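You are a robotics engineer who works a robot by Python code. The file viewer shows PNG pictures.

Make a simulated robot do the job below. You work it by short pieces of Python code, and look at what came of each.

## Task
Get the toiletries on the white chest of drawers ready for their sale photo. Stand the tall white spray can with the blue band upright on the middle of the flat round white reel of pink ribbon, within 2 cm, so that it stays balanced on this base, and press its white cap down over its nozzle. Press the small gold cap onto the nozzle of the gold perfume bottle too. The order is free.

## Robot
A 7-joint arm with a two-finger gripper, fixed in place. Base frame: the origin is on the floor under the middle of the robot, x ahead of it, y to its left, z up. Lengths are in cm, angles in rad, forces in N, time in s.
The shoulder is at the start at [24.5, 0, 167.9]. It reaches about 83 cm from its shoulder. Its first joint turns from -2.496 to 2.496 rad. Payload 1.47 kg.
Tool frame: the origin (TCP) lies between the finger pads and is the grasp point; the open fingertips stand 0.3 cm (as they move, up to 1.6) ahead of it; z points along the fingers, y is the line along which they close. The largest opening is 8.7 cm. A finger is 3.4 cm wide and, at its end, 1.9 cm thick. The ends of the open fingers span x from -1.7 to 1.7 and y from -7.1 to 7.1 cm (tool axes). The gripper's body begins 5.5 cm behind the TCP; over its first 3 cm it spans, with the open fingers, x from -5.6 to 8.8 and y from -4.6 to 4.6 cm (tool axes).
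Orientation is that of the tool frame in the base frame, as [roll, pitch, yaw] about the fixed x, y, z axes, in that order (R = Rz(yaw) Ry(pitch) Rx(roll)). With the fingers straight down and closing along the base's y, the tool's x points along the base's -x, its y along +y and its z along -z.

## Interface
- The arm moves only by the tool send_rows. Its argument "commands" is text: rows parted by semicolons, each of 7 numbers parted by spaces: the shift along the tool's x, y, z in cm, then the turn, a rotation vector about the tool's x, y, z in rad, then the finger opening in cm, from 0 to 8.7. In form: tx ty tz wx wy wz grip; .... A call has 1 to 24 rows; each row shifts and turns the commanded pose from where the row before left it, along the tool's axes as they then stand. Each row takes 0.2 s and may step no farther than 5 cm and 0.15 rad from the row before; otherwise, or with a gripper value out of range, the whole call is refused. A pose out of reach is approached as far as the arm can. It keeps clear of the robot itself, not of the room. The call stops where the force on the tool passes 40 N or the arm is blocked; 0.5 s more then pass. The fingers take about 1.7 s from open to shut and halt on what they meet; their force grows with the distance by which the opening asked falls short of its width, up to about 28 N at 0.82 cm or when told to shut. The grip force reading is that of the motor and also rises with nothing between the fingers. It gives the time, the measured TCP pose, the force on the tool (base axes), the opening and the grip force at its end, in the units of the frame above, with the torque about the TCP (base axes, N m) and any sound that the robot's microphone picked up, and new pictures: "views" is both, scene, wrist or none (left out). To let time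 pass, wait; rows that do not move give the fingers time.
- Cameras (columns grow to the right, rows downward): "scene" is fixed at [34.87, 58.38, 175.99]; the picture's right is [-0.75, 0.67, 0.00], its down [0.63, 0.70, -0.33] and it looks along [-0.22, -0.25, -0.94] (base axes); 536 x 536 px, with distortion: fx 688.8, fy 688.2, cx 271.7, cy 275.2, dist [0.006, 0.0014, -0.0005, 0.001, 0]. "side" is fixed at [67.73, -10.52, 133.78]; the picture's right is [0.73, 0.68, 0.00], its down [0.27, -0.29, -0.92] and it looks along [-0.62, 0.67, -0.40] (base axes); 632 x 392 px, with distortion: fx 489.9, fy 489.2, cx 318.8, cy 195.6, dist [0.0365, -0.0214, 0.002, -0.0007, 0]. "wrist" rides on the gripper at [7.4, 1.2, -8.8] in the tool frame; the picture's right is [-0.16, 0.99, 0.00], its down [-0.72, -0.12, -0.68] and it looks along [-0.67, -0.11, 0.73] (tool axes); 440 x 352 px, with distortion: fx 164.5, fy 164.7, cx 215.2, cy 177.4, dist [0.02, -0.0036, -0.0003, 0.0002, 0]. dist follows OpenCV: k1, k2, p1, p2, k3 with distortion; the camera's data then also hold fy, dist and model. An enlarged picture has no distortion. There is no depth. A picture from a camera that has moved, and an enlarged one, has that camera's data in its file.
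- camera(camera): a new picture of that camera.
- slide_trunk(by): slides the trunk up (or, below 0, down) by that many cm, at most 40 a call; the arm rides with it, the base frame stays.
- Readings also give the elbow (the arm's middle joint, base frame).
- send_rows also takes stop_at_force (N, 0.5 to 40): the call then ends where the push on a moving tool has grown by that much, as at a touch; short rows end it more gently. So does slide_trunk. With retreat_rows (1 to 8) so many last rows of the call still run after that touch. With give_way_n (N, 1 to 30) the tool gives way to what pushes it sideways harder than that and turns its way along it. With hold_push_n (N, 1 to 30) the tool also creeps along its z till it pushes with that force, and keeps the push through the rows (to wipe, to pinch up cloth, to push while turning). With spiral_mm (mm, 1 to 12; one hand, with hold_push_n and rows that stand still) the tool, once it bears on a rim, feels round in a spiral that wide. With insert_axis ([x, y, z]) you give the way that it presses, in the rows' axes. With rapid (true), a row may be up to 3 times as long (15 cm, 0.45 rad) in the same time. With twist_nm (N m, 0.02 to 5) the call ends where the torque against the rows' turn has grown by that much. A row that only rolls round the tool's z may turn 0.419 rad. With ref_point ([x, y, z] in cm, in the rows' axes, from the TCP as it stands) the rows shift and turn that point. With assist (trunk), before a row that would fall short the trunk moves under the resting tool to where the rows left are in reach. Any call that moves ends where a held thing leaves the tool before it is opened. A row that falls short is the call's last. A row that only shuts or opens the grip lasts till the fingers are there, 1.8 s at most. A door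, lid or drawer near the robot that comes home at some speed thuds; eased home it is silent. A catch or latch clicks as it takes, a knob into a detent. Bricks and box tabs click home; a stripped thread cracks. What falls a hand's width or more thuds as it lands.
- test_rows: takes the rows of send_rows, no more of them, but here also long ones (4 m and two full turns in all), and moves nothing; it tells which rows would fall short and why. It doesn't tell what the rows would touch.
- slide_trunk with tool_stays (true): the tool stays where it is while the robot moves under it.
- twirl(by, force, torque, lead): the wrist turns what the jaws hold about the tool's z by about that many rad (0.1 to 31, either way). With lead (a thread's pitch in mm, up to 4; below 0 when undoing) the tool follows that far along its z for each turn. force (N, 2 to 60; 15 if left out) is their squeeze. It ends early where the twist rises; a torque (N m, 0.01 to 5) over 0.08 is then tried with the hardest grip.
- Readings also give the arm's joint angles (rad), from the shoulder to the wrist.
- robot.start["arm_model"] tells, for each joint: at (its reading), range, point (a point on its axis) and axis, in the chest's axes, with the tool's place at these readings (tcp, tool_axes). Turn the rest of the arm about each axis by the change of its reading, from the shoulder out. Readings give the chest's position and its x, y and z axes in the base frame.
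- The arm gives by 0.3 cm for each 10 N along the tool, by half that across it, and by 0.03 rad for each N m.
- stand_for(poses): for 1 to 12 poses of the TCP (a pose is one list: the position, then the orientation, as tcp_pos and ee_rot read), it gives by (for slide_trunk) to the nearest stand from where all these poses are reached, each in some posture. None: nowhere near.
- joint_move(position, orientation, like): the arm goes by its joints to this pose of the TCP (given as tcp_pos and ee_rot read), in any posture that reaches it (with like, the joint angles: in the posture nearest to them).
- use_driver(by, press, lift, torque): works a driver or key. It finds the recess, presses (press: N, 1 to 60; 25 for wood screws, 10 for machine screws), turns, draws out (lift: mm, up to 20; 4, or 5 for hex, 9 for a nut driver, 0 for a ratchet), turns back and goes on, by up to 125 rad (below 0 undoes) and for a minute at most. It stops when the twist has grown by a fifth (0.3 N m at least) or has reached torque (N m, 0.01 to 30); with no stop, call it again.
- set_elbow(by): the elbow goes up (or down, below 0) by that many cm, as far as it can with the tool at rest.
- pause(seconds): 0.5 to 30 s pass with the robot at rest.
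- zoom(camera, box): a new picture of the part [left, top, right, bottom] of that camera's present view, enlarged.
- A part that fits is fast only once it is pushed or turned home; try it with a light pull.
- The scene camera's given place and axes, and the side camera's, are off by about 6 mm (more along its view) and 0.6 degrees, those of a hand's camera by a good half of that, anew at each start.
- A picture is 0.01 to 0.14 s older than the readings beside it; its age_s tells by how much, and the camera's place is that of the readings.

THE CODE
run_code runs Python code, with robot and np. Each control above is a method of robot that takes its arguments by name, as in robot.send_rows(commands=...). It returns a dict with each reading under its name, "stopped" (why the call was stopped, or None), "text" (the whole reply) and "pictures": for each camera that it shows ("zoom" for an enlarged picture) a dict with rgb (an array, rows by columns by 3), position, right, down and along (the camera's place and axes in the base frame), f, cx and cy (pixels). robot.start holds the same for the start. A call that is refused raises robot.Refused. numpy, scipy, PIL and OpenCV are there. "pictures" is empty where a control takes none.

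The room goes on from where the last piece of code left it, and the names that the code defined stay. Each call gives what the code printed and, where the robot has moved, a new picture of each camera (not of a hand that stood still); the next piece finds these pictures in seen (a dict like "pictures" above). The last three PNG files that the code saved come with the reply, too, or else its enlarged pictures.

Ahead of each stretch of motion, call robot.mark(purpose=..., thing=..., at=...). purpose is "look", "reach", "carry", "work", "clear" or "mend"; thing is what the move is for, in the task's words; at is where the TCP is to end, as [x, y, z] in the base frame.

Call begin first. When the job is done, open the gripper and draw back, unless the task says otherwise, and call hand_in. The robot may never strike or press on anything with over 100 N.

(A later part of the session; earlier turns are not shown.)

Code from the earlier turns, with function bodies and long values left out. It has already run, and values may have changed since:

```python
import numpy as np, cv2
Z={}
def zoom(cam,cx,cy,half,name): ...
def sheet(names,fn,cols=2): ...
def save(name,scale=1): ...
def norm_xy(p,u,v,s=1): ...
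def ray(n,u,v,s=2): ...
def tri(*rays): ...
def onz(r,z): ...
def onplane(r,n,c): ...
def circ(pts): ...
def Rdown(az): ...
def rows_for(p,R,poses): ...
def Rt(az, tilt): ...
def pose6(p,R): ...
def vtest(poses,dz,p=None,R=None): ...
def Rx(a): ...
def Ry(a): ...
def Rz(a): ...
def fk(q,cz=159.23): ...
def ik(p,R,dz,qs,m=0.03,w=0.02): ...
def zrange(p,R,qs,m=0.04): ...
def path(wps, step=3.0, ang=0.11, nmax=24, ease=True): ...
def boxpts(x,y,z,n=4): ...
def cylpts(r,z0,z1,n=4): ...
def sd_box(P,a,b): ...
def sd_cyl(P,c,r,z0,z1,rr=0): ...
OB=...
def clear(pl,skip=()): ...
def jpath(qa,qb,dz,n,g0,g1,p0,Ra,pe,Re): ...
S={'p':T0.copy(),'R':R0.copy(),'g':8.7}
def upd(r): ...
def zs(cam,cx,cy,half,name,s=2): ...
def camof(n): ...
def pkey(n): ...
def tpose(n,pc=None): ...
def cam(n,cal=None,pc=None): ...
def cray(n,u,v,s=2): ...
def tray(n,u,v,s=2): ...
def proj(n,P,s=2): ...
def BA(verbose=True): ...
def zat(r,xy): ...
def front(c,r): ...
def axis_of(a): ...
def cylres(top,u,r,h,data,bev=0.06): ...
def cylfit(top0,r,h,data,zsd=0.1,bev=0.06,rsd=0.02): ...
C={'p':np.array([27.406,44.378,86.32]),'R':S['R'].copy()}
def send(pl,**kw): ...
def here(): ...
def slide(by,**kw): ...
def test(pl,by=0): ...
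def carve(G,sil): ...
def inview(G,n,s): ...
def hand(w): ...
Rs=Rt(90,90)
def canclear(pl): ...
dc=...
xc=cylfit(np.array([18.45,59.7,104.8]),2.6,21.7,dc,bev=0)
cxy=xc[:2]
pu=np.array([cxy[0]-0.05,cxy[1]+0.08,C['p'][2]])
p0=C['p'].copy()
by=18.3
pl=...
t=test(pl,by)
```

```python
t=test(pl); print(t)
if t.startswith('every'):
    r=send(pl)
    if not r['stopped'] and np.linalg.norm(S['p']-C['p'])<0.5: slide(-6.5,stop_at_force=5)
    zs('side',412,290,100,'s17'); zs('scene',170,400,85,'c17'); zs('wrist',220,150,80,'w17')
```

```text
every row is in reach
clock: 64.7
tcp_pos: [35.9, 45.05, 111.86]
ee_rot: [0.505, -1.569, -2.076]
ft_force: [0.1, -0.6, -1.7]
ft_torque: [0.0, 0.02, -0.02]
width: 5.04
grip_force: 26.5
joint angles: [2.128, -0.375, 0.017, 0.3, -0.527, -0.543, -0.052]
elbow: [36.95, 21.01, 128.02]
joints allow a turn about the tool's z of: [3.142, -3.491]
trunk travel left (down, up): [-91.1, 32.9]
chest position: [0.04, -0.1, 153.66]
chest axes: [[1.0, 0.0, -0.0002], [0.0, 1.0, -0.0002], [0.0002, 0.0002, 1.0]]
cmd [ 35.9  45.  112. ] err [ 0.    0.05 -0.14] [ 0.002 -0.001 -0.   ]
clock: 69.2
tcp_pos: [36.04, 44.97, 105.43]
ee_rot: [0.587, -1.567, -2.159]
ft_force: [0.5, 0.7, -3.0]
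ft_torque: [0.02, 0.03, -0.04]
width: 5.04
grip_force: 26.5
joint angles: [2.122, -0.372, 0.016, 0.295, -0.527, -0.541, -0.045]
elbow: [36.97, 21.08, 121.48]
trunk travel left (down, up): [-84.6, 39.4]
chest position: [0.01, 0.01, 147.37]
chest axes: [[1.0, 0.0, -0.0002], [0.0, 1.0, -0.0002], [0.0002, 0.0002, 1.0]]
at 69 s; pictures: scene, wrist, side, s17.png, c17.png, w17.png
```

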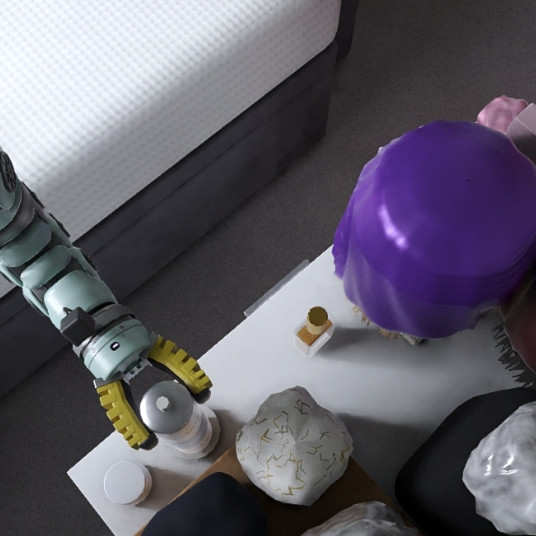

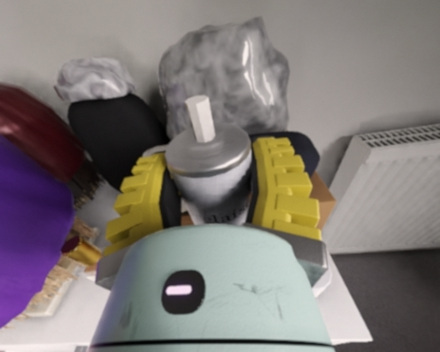

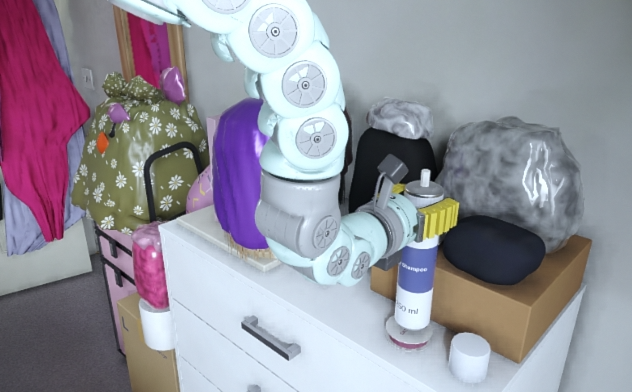

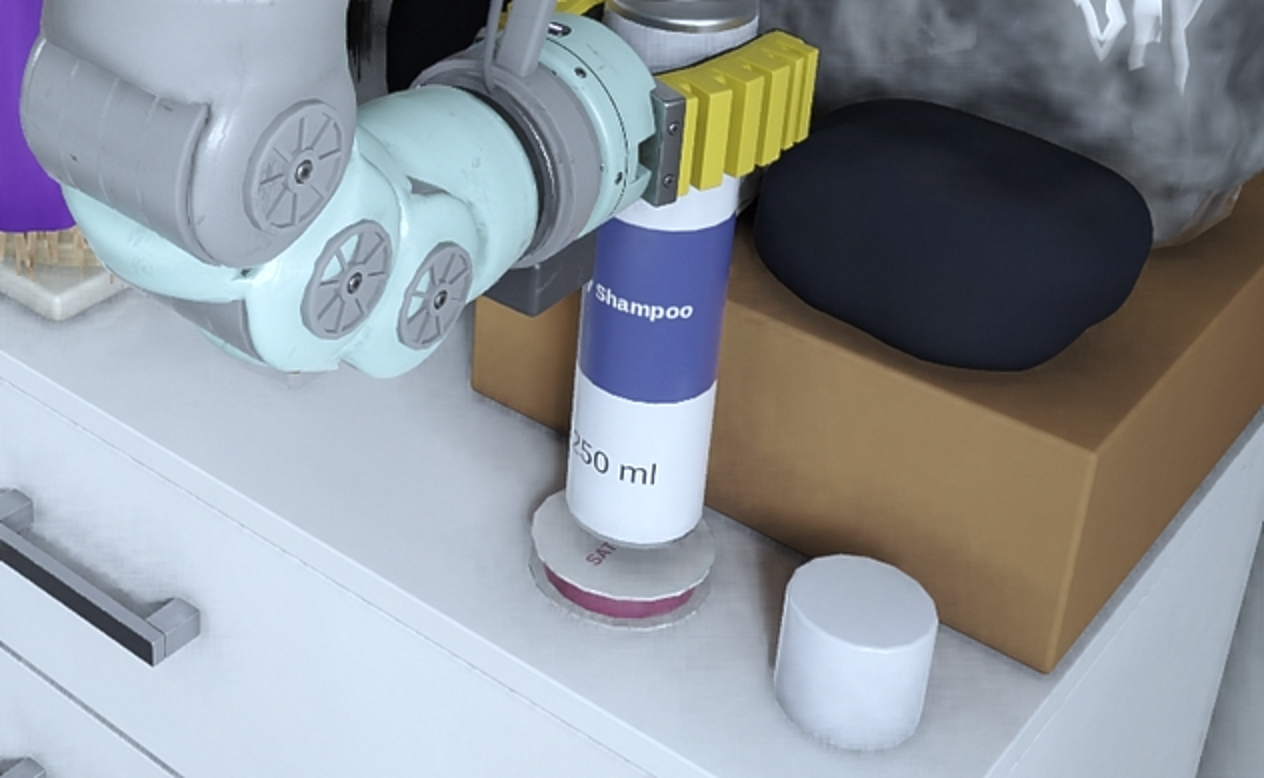

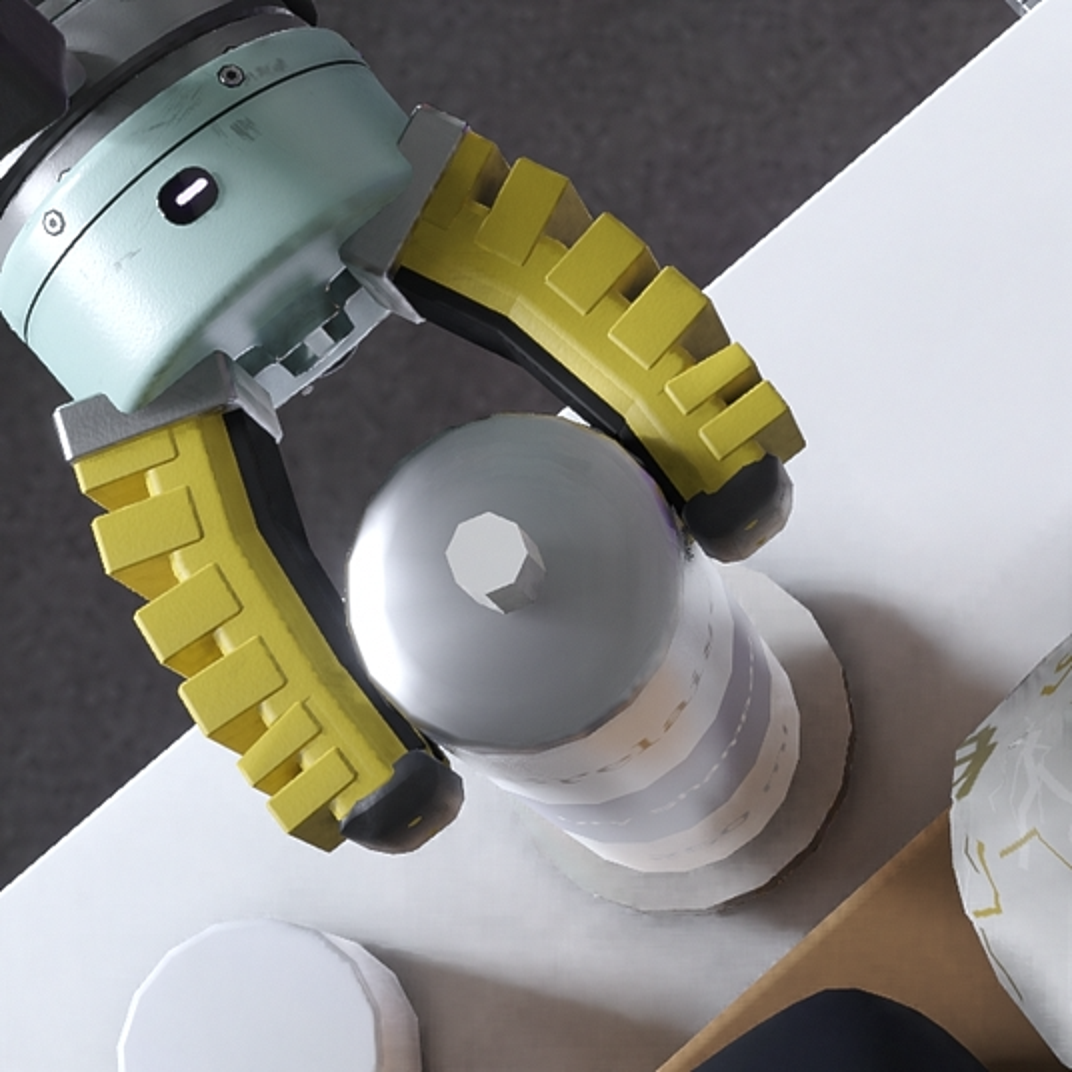

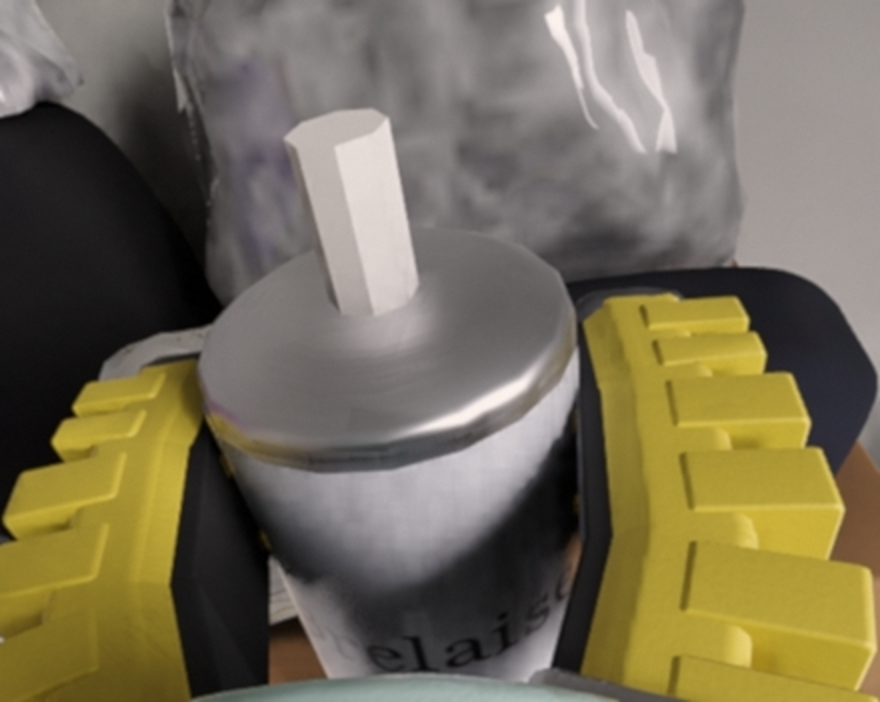

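```python
dc=[('c17','top',[(346,585),(385,475),(505,413),(625,447),(683,555),(660,675),(530,754),(410,720)]),('c17','bot',[(800,715),(793,790),(750,845),(690,871),(645,872),(600,857)]),('s17','side',[(566,495),(575,400),(703,500),(725,300),(737,200),(758,25)]),('s17','bot',[(640,545)])]
xc=cylfit(np.array([36,44.9,107.75]),2.6,21.75,dc,bev=0)
dr=[('c_reel','top',[(553,345),(605,205),(735,128),(812,126),(940,192),(994,337),(945,490),(815,570),(665,552),(567,425)]),('s_reel','top',[(164,230),(200,154),(315,117),(447,137),(545,203),(571,290),(505,362),(432,379),(290,362),(185,290)])]
xr=cylfit(np.array([35.93,44.93,84.6]),3.62,1.5,dr,bev=0)
```

```text
top [ 35.955  45.092 107.973] tilt deg [-0.309 -0.383] r 2.61 bottom [36.073 45.238 86.224] rms 0.03
top [35.926 44.907 84.59 ] tilt deg [ 0.25  -0.602] r 3.615 bottom [35.92  44.923 83.09 ] rms 0.027
at 69 s; pictures: none, as the robot has not moved
```

```python
p0=C['p'].copy()
dzs=np.cumsum([0.25]*4+[0.1]*10)
pl=[(p0+np.array([-0.1,-0.25,0])*min(1,(i+1)/3)-[0,0,d],Rs,0) for i,d in enumerate(dzs)]
t=test(pl); print(t)
if t.startswith('every'):
    r=send(pl,stop_at_force=3)
    zs('side',412,320,40,'s18')
```

```text
every row is in reach
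clock: 71.7
tcp_pos: [35.99, 44.88, 104.18]
ee_rot: [0.204, -1.567, -1.773]
ft_force: [-0.3, 0.0, 1.1]
ft_torque: [0.04, -0.02, 0.0]
width: 5.04
grip_force: 26.0
joint angles: [2.119, -0.344, 0.014, 0.26, -0.525, -0.525, -0.019]
elbow: [36.38, 20.16, 120.1]
joints allow a turn about the tool's z of: [2.967, -3.491]
trunk travel left (down, up): [-84.8, 39.2]
chest position: [0.02, 0.02, 147.37]
chest axes: [[1.0, 0.0, 0.0], [0.0, 1.0, 0.0001], [0.0, -0.0001, 1.0]]
stopped in row 10: the force on the tool changed by as much as was asked; the commanded pose now lies on the row's line, as far along as the tool got
cmd [ 35.99  44.88 104.18] err [0. 0. 0.] [0. 0. 0.]
at 72 s; pictures: scene, wrist, side, s18.png
```

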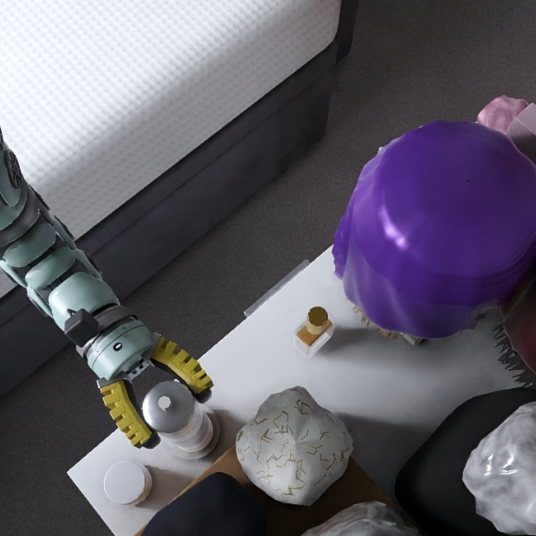

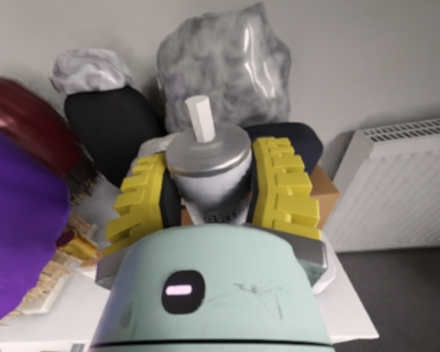

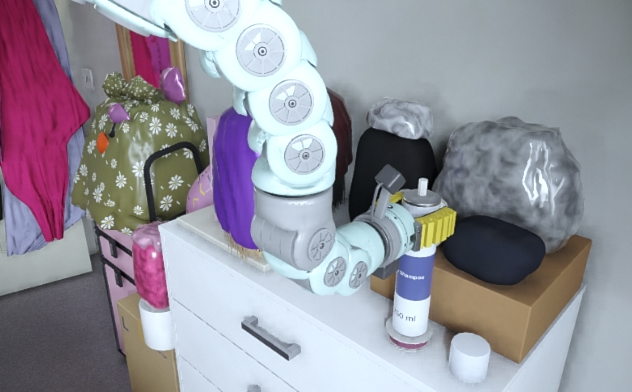

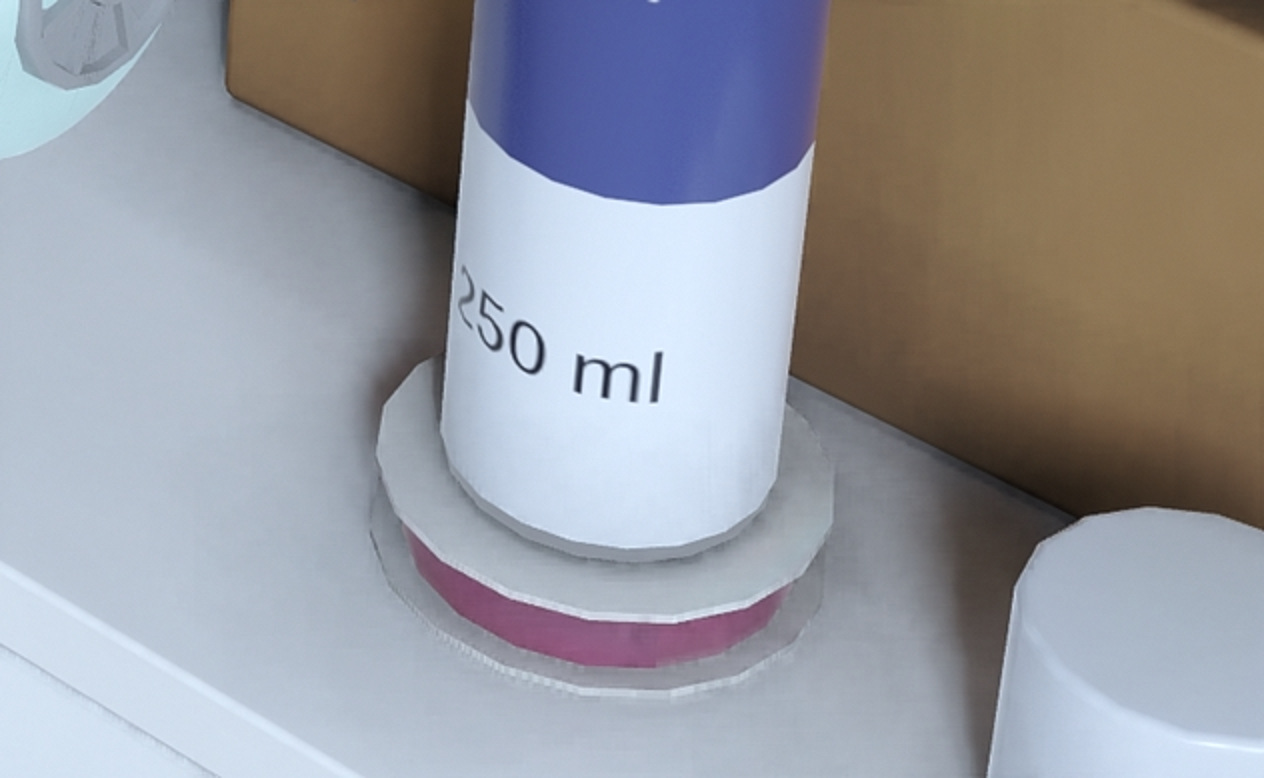

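```python
C['p']=np.array([35.8,44.75,104.18]); C['R']=Rs
dw=[('c_reel','top',[(76,745),(105,672),(200,586),(265,579),(375,635),(408,755),(385,825),(285,918),(220,926),(107,868)]),('c_reel','bot',[(456,765),(450,710),(435,830),(395,888),(422,652)]),('s_reel','side',[(730,365),(703,565),(1067,430),(1030,640)]),('s_reel','top',[(855,280),(990,322)])]
xw=cylfit(np.array([45.96,44.57,87.5]),2.58,4.4,dw,bev=0.1)
Rw=Rt(90,70); pw=np.array([xw[0],xw[1],87.5])-Rw@[1.4,0,-0.35]; print(pw)
OB['can']=lambda P:sd_cyl(P,[35.95,44.95],2.62,80,107); OB['reel']=lambda P:sd_cyl(P,[35.93,44.92],3.62,80,84.6)
p0=C['p'].copy()
for zz in [(103,101.5,100.5,100.5),(102.5,100,98.5,98),(102,99.5,99,99.5)]:
    pl=path([(p0,Rs,6.5),([36.0,40.0,zz[0]],Rt(90,87),6.5),([40.8,39.0,zz[1]],Rt(90,80),6.5),([45.5,40.3,zz[2]],Rt(90,73),6.5),([pw[0],pw[1],zz[3]],Rw,6.5)],step=1.8)
    print(zz,len(pl),clear(pl[3:]),test(pl))
print(clear([(pw,Rw,6.5)]))
```

```text
top [45.918 44.566 87.531] tilt deg [-0.332 -0.735] r 2.576 bottom [45.943 44.623 83.131] rms 0.032
[45.918 44.416 86.065]
(103, 101.5, 100.5, 100.5) 13 {'wig': 20.0, 'wbag': 9.1, 'box': 8.1, 'chest': 14.3, 'dbag': 5.5, 'black': 25.2, 'perf': 14.8, 'can': 1.3, 'reel': 13.9} every row is in reach
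(102.5, 100, 98.5, 98) 14 {'wig': 19.8, 'wbag': 8.7, 'box': 6.6, 'chest': 11.8, 'dbag': 4.7, 'black': 25.0, 'perf': 14.6, 'can': 1.3, 'reel': 11.4} every row is in reach
(102, 99.5, 99, 99.5) 14 {'wig': 19.8, 'wbag': 8.8, 'box': 7.4, 'chest': 13.1, 'dbag': 5.2, 'black': 25.0, 'perf': 14.4, 'can': 1.3, 'reel': 12.5} every row is in reach
{'wig': 28.9, 'wbag': 10.9, 'box': 4.6, 'chest': 0.9, 'dbag': 8.2, 'black': 26.3, 'perf': 21.0, 'can': 1.3, 'reel': 0.4}
at 72 s; pictures: scene, wrist, side
```

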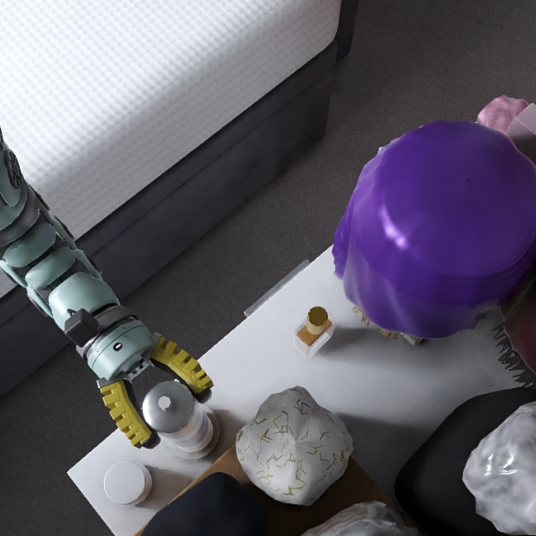

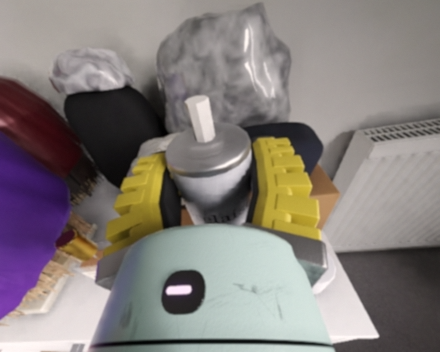

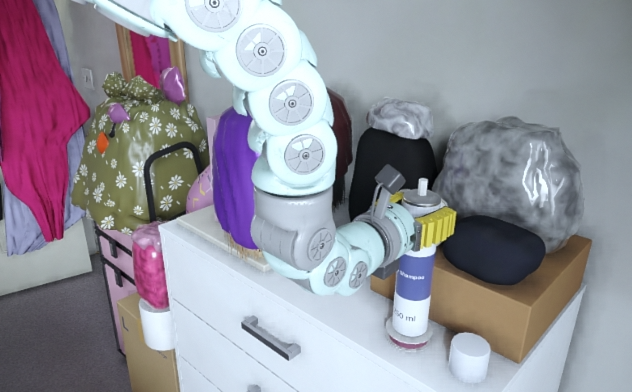

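```python
zz=(103.2,102,101.2,101)
pl=path([(p0,Rs,6.5),([35.9,40.0,zz[0]],Rt(90,87),6.5),([40.8,38.9,zz[1]],Rt(90,80),6.5),([45.6,40.3,zz[2]],Rt(90,73),6.5),([pw[0],pw[1],zz[3]],Rw,6.5)],step=1.8)
pl=[(p,R,6.5 if i<5 else 6.15) for i,(p,R,g) in enumerate(pl)]
t=test(pl); print(t)
if t.startswith('every'):
    robot.mark(purpose='clear',thing='tall white spray can',at=p0.round(1).tolist())
    r=send([(p0,Rs,6.5)])
    if r['width']>6.2:
        robot.mark(purpose='reach',thing='white cap',at=pw.round(1).tolist())
        r=send(pl)
        if not r['stopped'] and np.linalg.norm(S['p']-C['p'])<0.35: slide(-13.5)
    zs('side',440,285,107,'s19'); zs('scene',135,450,85,'c19'); zs('wrist',220,170,80,'w19')
```

```text
every row is in reach
clock: 72.4
tcp_pos: [35.99, 44.82, 104.07]
ee_rot: [0.175, -1.569, -1.746]
ft_force: [0.0, 0.5, -0.8]
mean force: [-0.17, -0.02, -0.19]
ft_torque: [0.02, -0.01, 0.0]
width: 6.68
grip_force: 3.3
joint angles: [2.119, -0.344, 0.012, 0.26, -0.527, -0.525, -0.017]
elbow: [36.4, 20.06, 120.05]
joints allow a turn about the tool's z of: [2.967, -3.491]
trunk travel left (down, up): [-84.8, 39.2]
chest position: [0.02, 0.02, 147.37]
chest axes: [[1.0, 0.0, 0.0], [0.0, 1.0, 0.0], [0.0, 0.0, 1.0]]
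cmd [ 35.8   44.75 104.18] err [ 0.19  0.07 -0.11] [ 0.002 -0.    -0.   ]
clock: 75.4
tcp_pos: [46.12, 44.49, 100.99]
ee_rot: [3.132, -1.225, 1.576]
ft_force: [0.2, 0.3, -0.1]
ft_torque: [0.02, -0.02, 0.0]
width: 6.3
grip_force: 3.4
joint angles: [1.909, -0.36, -0.216, 0.194, -0.85, -0.374, 0.41]
elbow: [40.56, 20.39, 122.62]
joints allow a turn about the tool's z of: [2.793, -4.189]
trunk travel left (down, up): [-84.8, 39.2]
chest position: [0.02, 0.02, 147.38]
chest axes: [[1.0, 0.0, 0.0], [0.0, 1.0, 0.0001], [0.0, -0.0001, 1.0]]
cmd [ 45.918  44.416 101.   ] err [ 0.202  0.074 -0.01 ] [ 0.003 -0.003 -0.004]
clock: 77.7
tcp_pos: [46.04, 44.52, 87.52]
ee_rot: [3.13, -1.224, 1.579]
ft_force: [0.0, 1.0, -1.3]
ft_torque: [0.02, 0.04, 0.0]
width: 6.3
grip_force: 3.5
joint angles: [1.918, -0.358, -0.211, 0.192, -0.848, -0.372, 0.41]
elbow: [40.72, 20.37, 109.45]
trunk travel left (down, up): [-71.3, 52.7]
chest position: [-0.04, -0.06, 133.88]
chest axes: [[1.0, 0.0, -0.0001], [0.0, 1.0, -0.0001], [0.0001, 0.0001, 1.0]]
at 78 s; pictures: scene, wrist, side, s19.png, c19.png, w19.png
```

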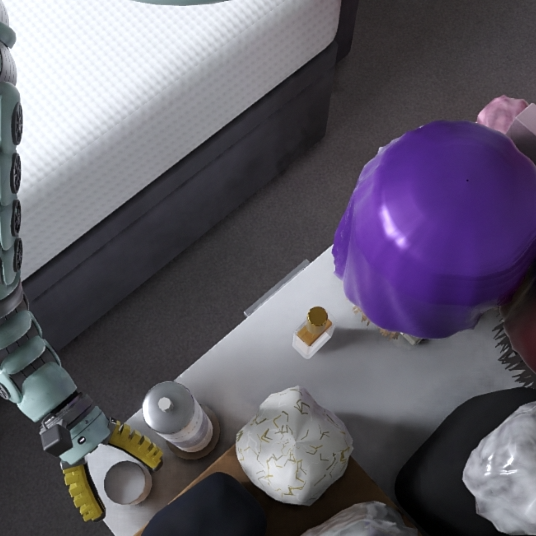

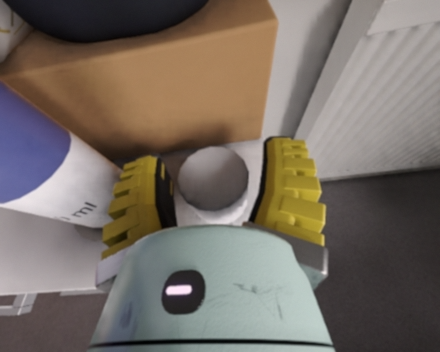

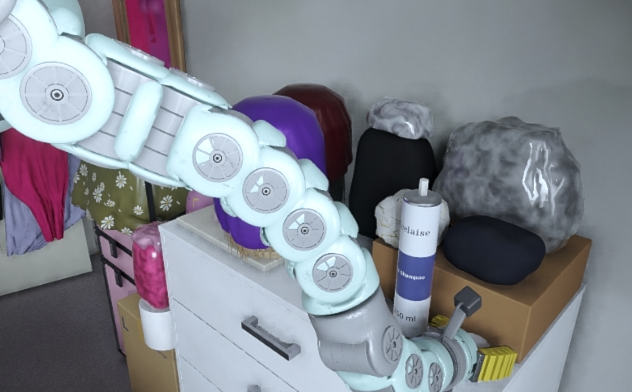

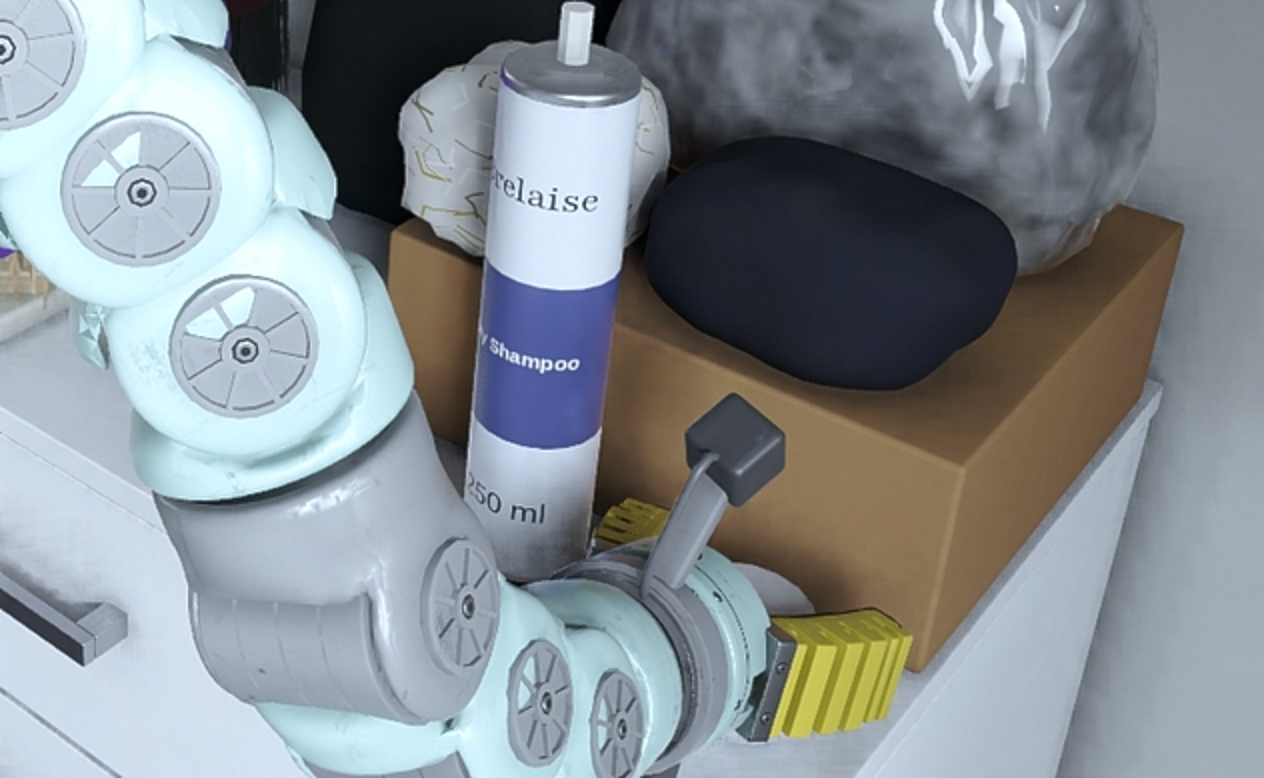

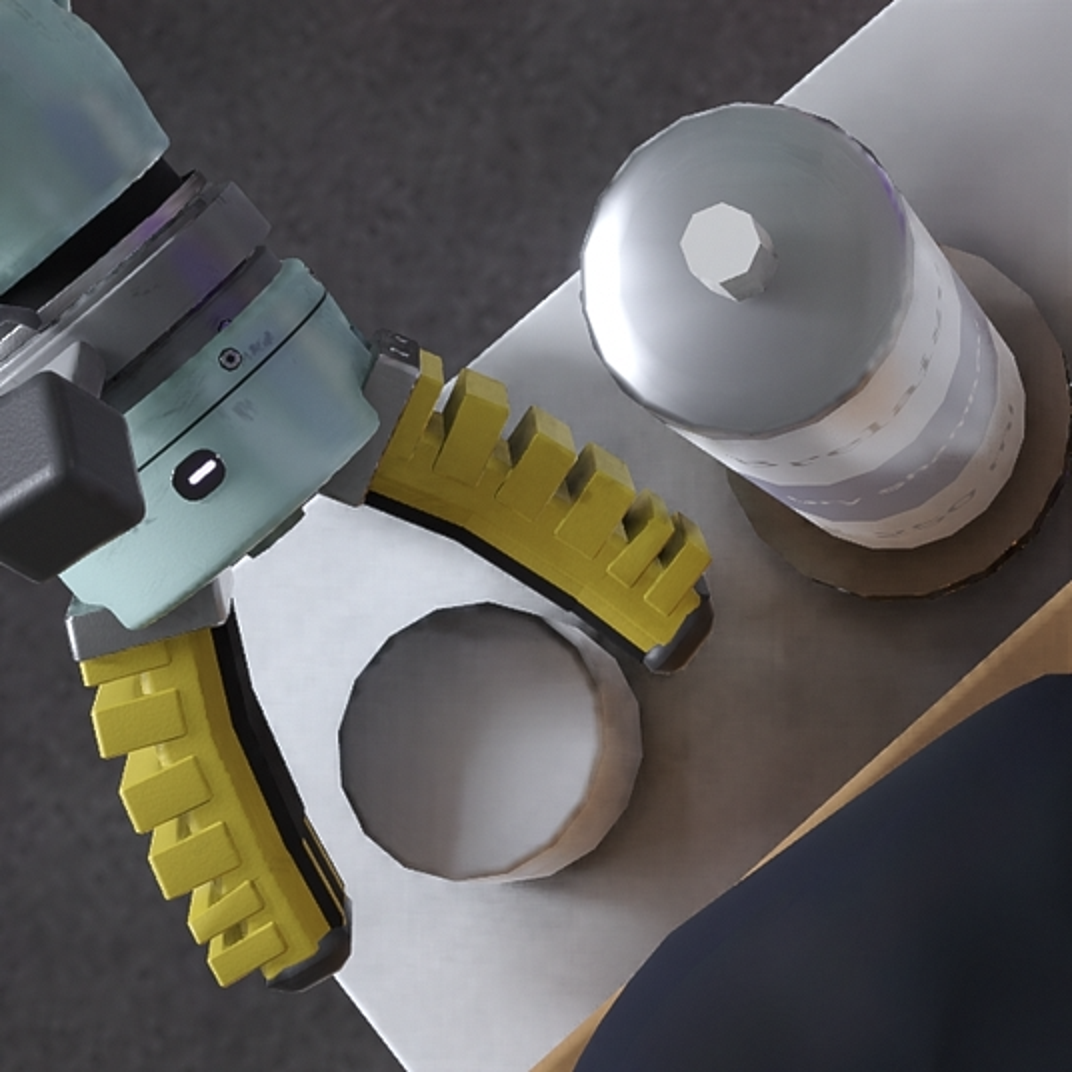

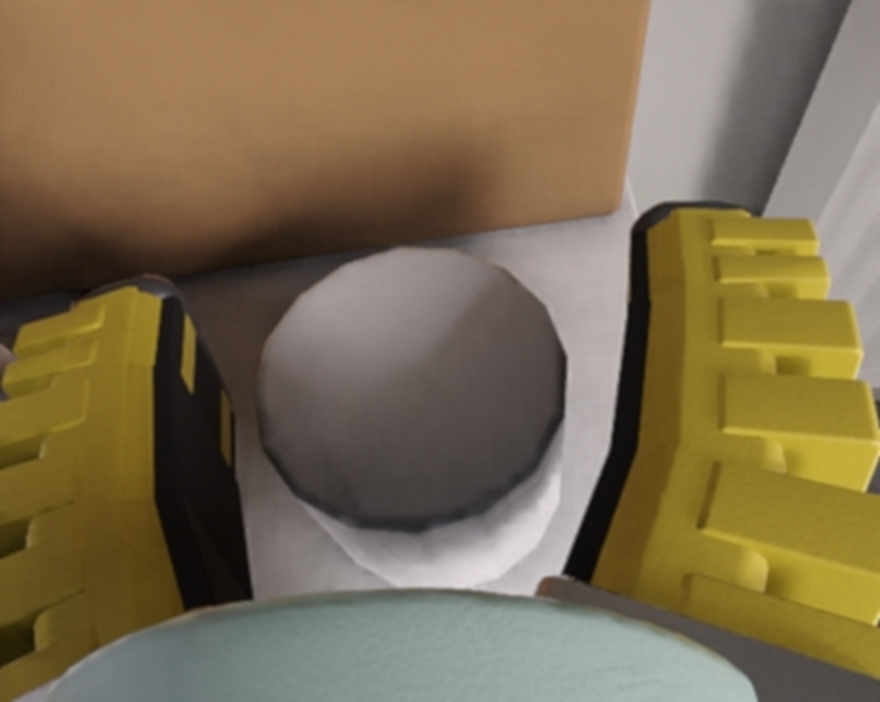

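```python
d=[('w19','top',[(257,400),(264,345),(299,295),(345,262),(400,246),(457,249),(508,271),(547,307),(567,357),(563,413),(535,468),(488,509),(422,531),(357,527),(302,499),(266,455)]),('w19','bot',[(560,505),(535,549),(493,580)])]
xw2=cylfit(np.array([45.92,44.57,87.5]),2.58,4.4,d,bev=0.12)
print('cap top rel TCP',xw2[:3]-S['p'],'wanted',Rw@[1.4,0,-0.35])
zs('side',422,200,34,'s20'); zs('scene',175,415,45,'c20')
```

```text
top [45.876 44.541 87.525] tilt deg [-0.834  0.318] r 2.564 bottom [45.94  44.517 83.126] rms 0.025
cap top rel TCP [-0.164  0.021  0.005] wanted [0.    0.15  1.435]
at 78 s; pictures: s20.png, c20.png
```

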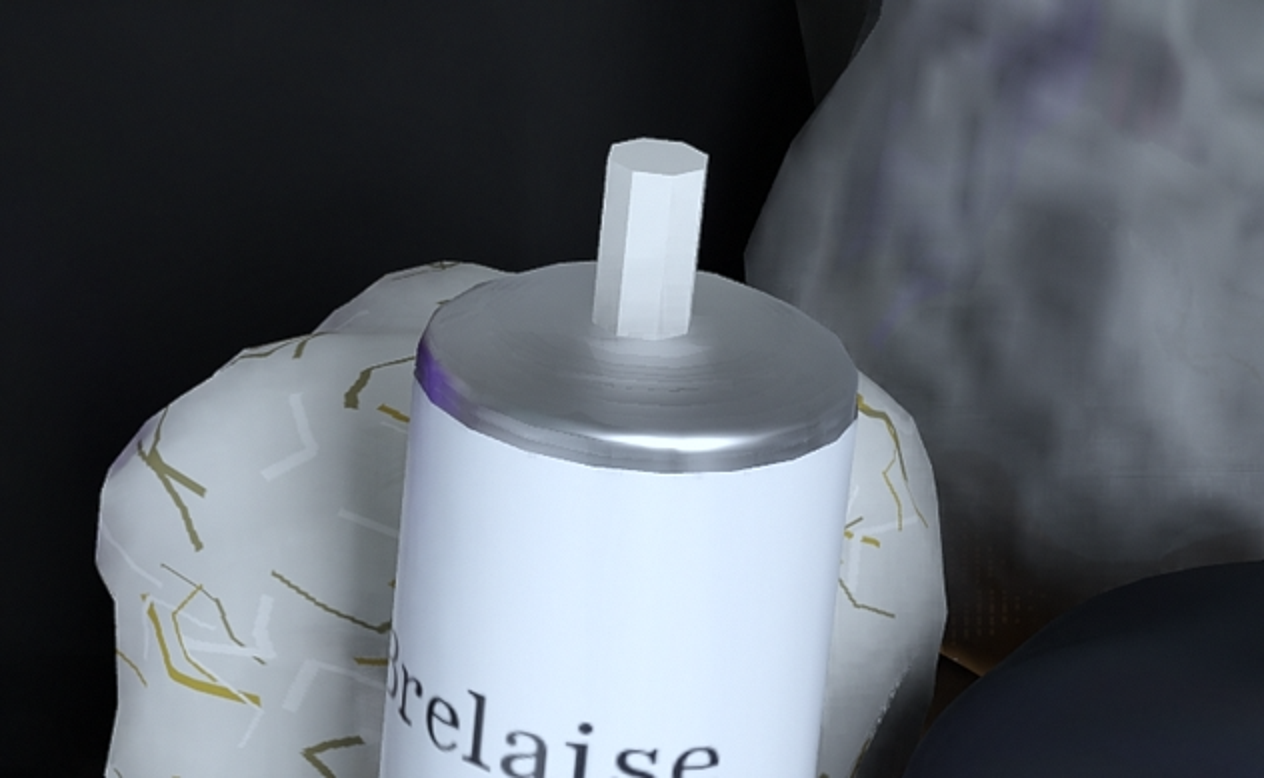

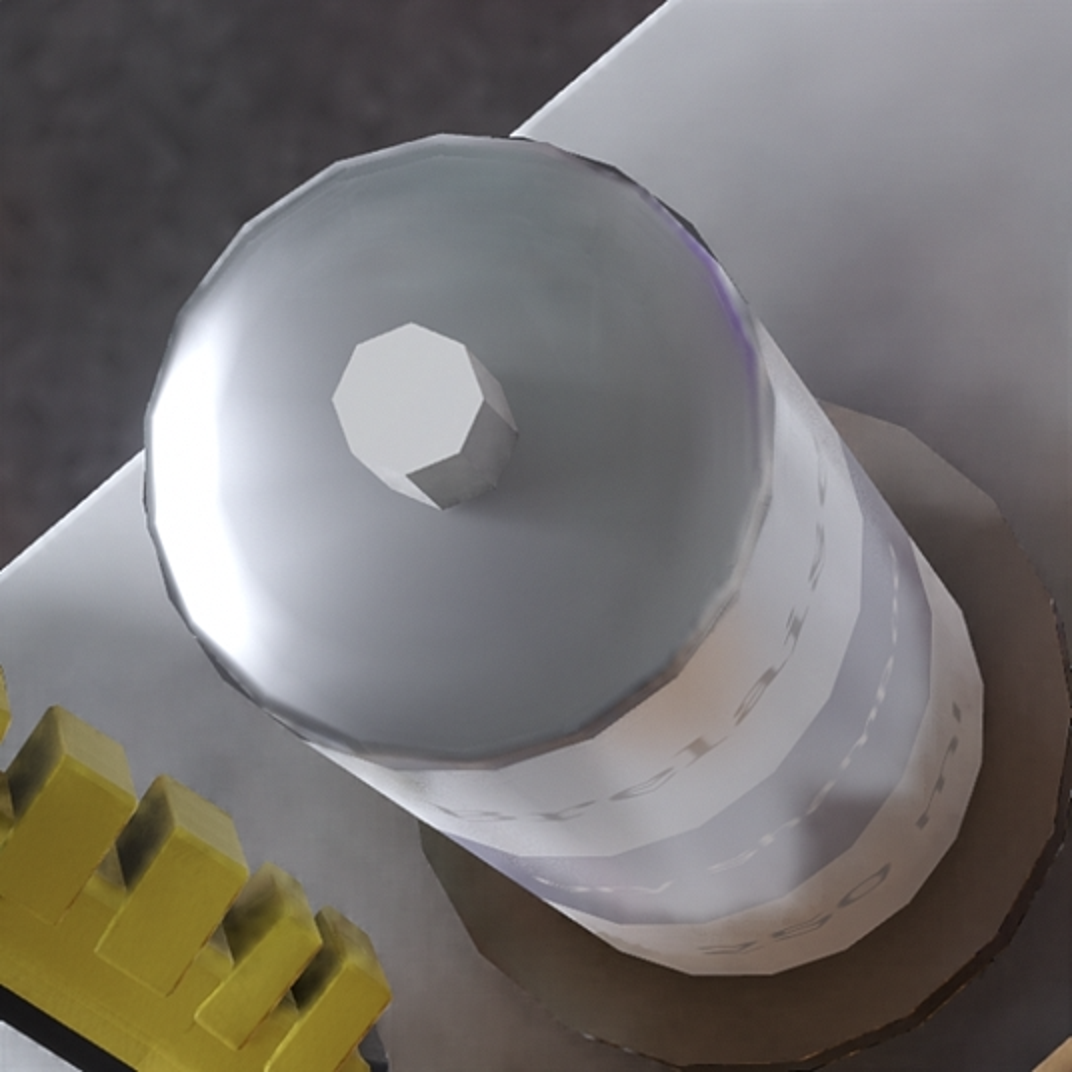

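```python
NZ,e=tri(cray('s20',658,156),cray('c20',408,399)); print('can nozzle',NZ,e)
p0=C['p'].copy(); pg=p0+[-0.14,-0.17,-1.35]
pl=[(p0+(pg-p0)*f,Rw,6.15) for f in [0.3,0.75,1,1]]+[(pg,Rw,0),(pg,Rw,0)]
t=test(pl); print(t)
if t.startswith('every'):
    r=send(pl)
    zs('scene',125,478,55,'c21'); zs('wrist',220,170,70,'w21')
```

```text
can nozzle [ 35.919  44.903 109.119] [0.04, 0.04]
every row is in reach
clock: 80.1
tcp_pos: [45.88, 44.34, 86.04]
ee_rot: [3.135, -1.223, 1.574]
ft_force: [0.1, 0.4, -0.8]
mean force: [-0.04, 0.13, -0.05]
ft_torque: [-0.01, 0.02, -0.02]
width: 4.84
grip_force: 28.2
joint angles: [1.946, -0.321, -0.182, 0.147, -0.831, -0.353, 0.466]
elbow: [39.97, 19.03, 107.41]
joints allow a turn about the tool's z of: [2.618, -4.014]
trunk travel left (down, up): [-71.3, 52.7]
chest position: [-0.03, -0.06, 133.88]
chest axes: [[1.0, 0.0, 0.0], [0.0, 1.0, 0.0], [0.0, 0.0, 1.0]]
cmd [45.778 44.246 86.15 ] err [ 0.102  0.094 -0.11 ] [ 0.001 -0.002 -0.003]
at 80 s; pictures: scene, wrist, side, c21.png, w21.png
```

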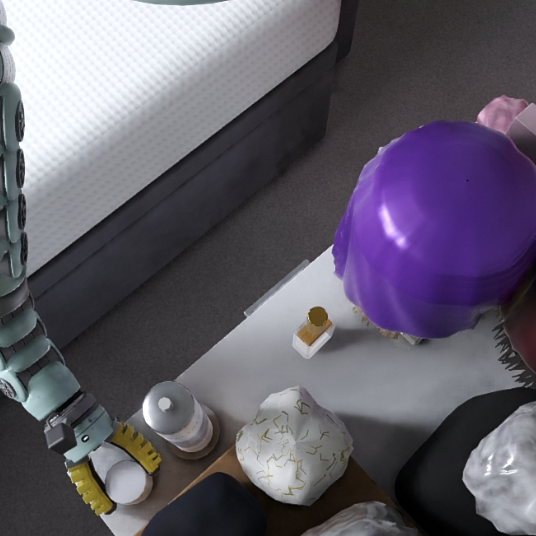

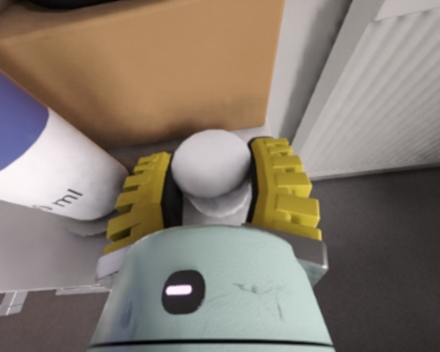

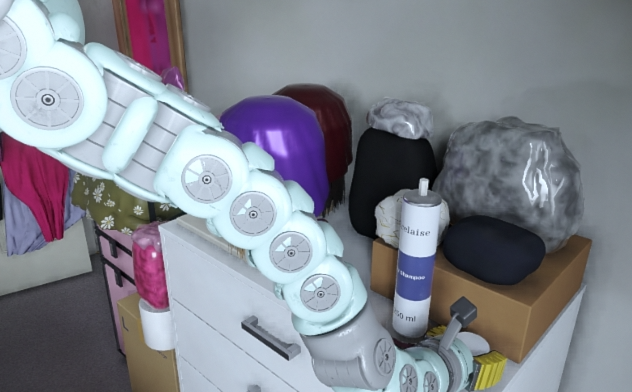

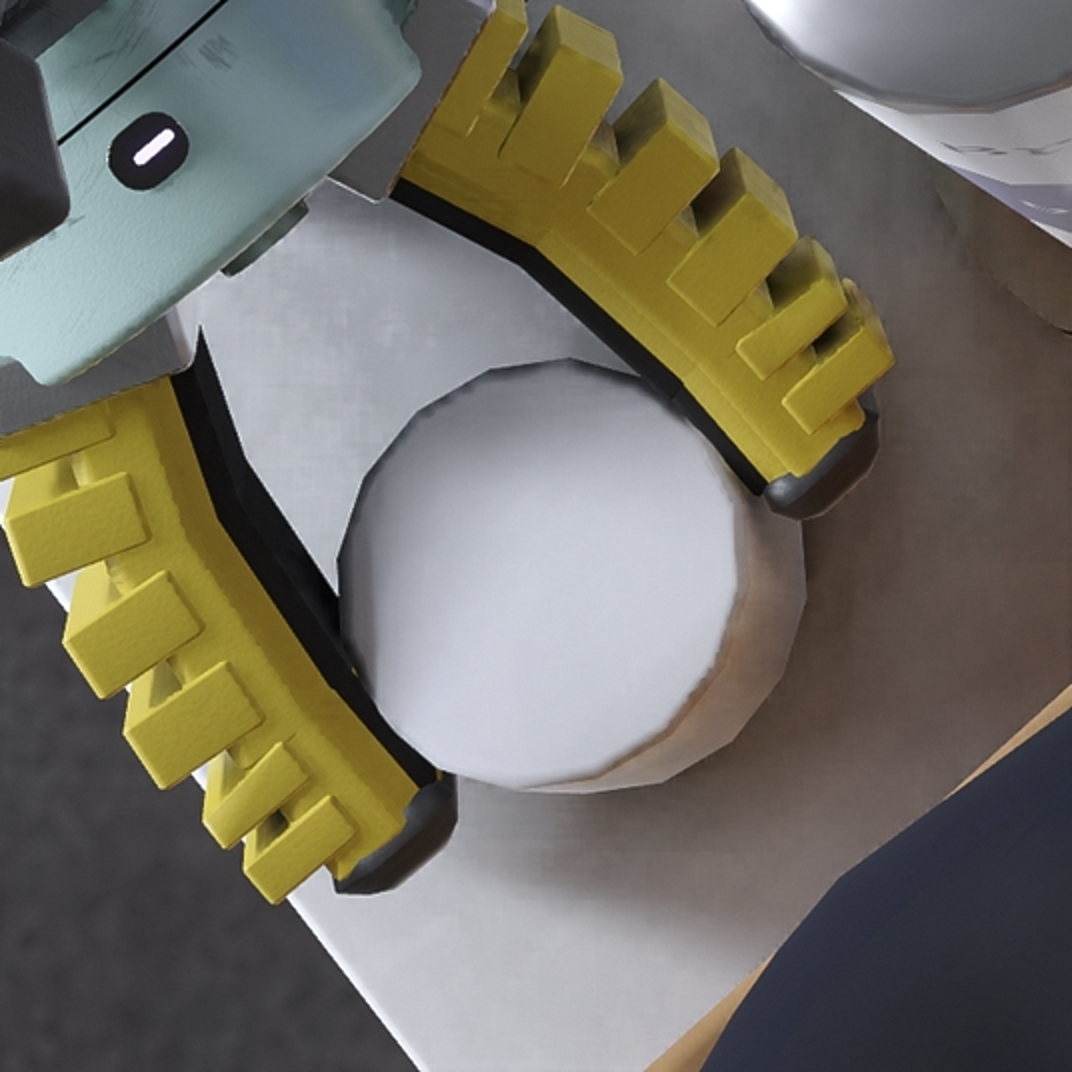

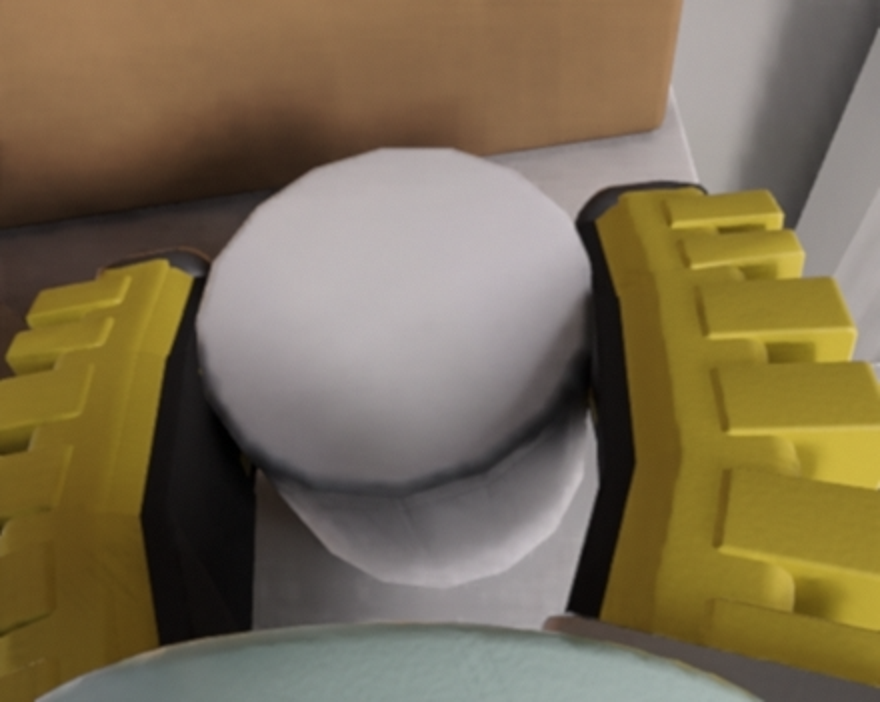

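```python
d=[('w21','top',[(196,320),(214,262),(256,209),(314,170),(383,148),(455,150),(520,172),(567,213),(591,268),(205,385),(245,452),(315,490),(400,493),(490,470)]),('w21','bot',[(583,478),(553,530),(503,571),(442,587),(380,581),(328,550),(290,507)]),('c21','top',[(337,570),(362,482),(417,411),(490,370),(570,358),(645,378),(345,660),(385,730),(447,775),(525,790)]),('c21','bot',[(806,600),(783,678),(733,742),(663,783),(585,794)])]
xw=cylfit(np.array([45.92,44.57,87.5]),2.58,4.4,d,bev=0.12)
off=xw[:3]-4.4*axis_of(xw[3:5])-S['p']; print(off)
hov=NZ-off+[-0.08,-0.05,0.6]; print(hov)
by=24.5
pl=path([(C['p']+[0,0,by],Rw,0),([42.8,44.4,112.9],Rw,0),([38.3,44.6,113.5],Rw,0),(hov,Rw,0)],step=1.7)
t=test(pl+[(hov-[0,0,4],Rw,0)],by); print(t)
if t.startswith('every'):
    robot.mark(purpose='carry',thing='white cap',at=hov.round(1).tolist())
    r=slide(by)
    zs('wrist',220,170,70,'w22')
    same=np.abs(cv2.Canny(Z['w22']['rgb'],30,60).astype(int)-cv2.Canny(Z['w21']['rgb'],30,60)).mean()
    if not r['stopped'] and 4.6<r['width']<5.1 and test(pl).startswith('every'):
        r=send(pl)
    zs('side',422,170,50,'s23'); zs('scene',165,405,45,'c23'); zs('wrist',220,180,70,'w23')
```

```text
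top [45.775 44.634 87.561] tilt deg [0.376 0.34 ] r 2.605 bottom [45.746 44.608 83.162] rms 0.026
[-0.134  0.268 -2.878]
[ 35.973  44.586 112.597]
every row is in reach
clock: 83.5
tcp_pos: [45.93, 44.25, 110.56]
ee_rot: [3.135, -1.225, 1.572]
ft_force: [0.8, -0.5, 0.4]
ft_torque: [-0.01, -0.01, -0.01]
width: 4.84
grip_force: 27.4
joint angles: [1.948, -0.321, -0.182, 0.147, -0.833, -0.353, 0.469]
elbow: [39.89, 19.37, 131.89]
trunk travel left (down, up): [-95.8, 28.2]
chest position: [0.03, 0.03, 158.42]
chest axes: [[1.0, 0.0, 0.0], [0.0, 1.0, 0.0], [0.0, 0.0, 1.0]]
clock: 85.7
tcp_pos: [36.09, 44.71, 112.39]
ee_rot: [3.133, -1.223, 1.575]
ft_force: [0.2, 0.4, -0.2]
ft_torque: [-0.01, -0.01, -0.01]
width: 4.84
grip_force: 27.5
joint angles: [1.255, -0.374, -0.403, 0.291, -0.522, -0.433, 0.332]
elbow: [30.84, 22.67, 135.37]
joints allow a turn about the tool's z of: [2.793, -0.524]
trunk travel left (down, up): [-95.8, 28.2]
chest position: [-0.03, -0.07, 158.51]
chest axes: [[1.0, 0.0, 0.0], [0.0, 1.0, 0.0], [0.0, 0.0, 1.0]]
cmd [ 35.973  44.586 112.597] err [ 0.117  0.124 -0.207] [ 0.001 -0.003 -0.004]
at 86 s; pictures: scene, wrist, side, s23.png, c23.png, w23.png
```

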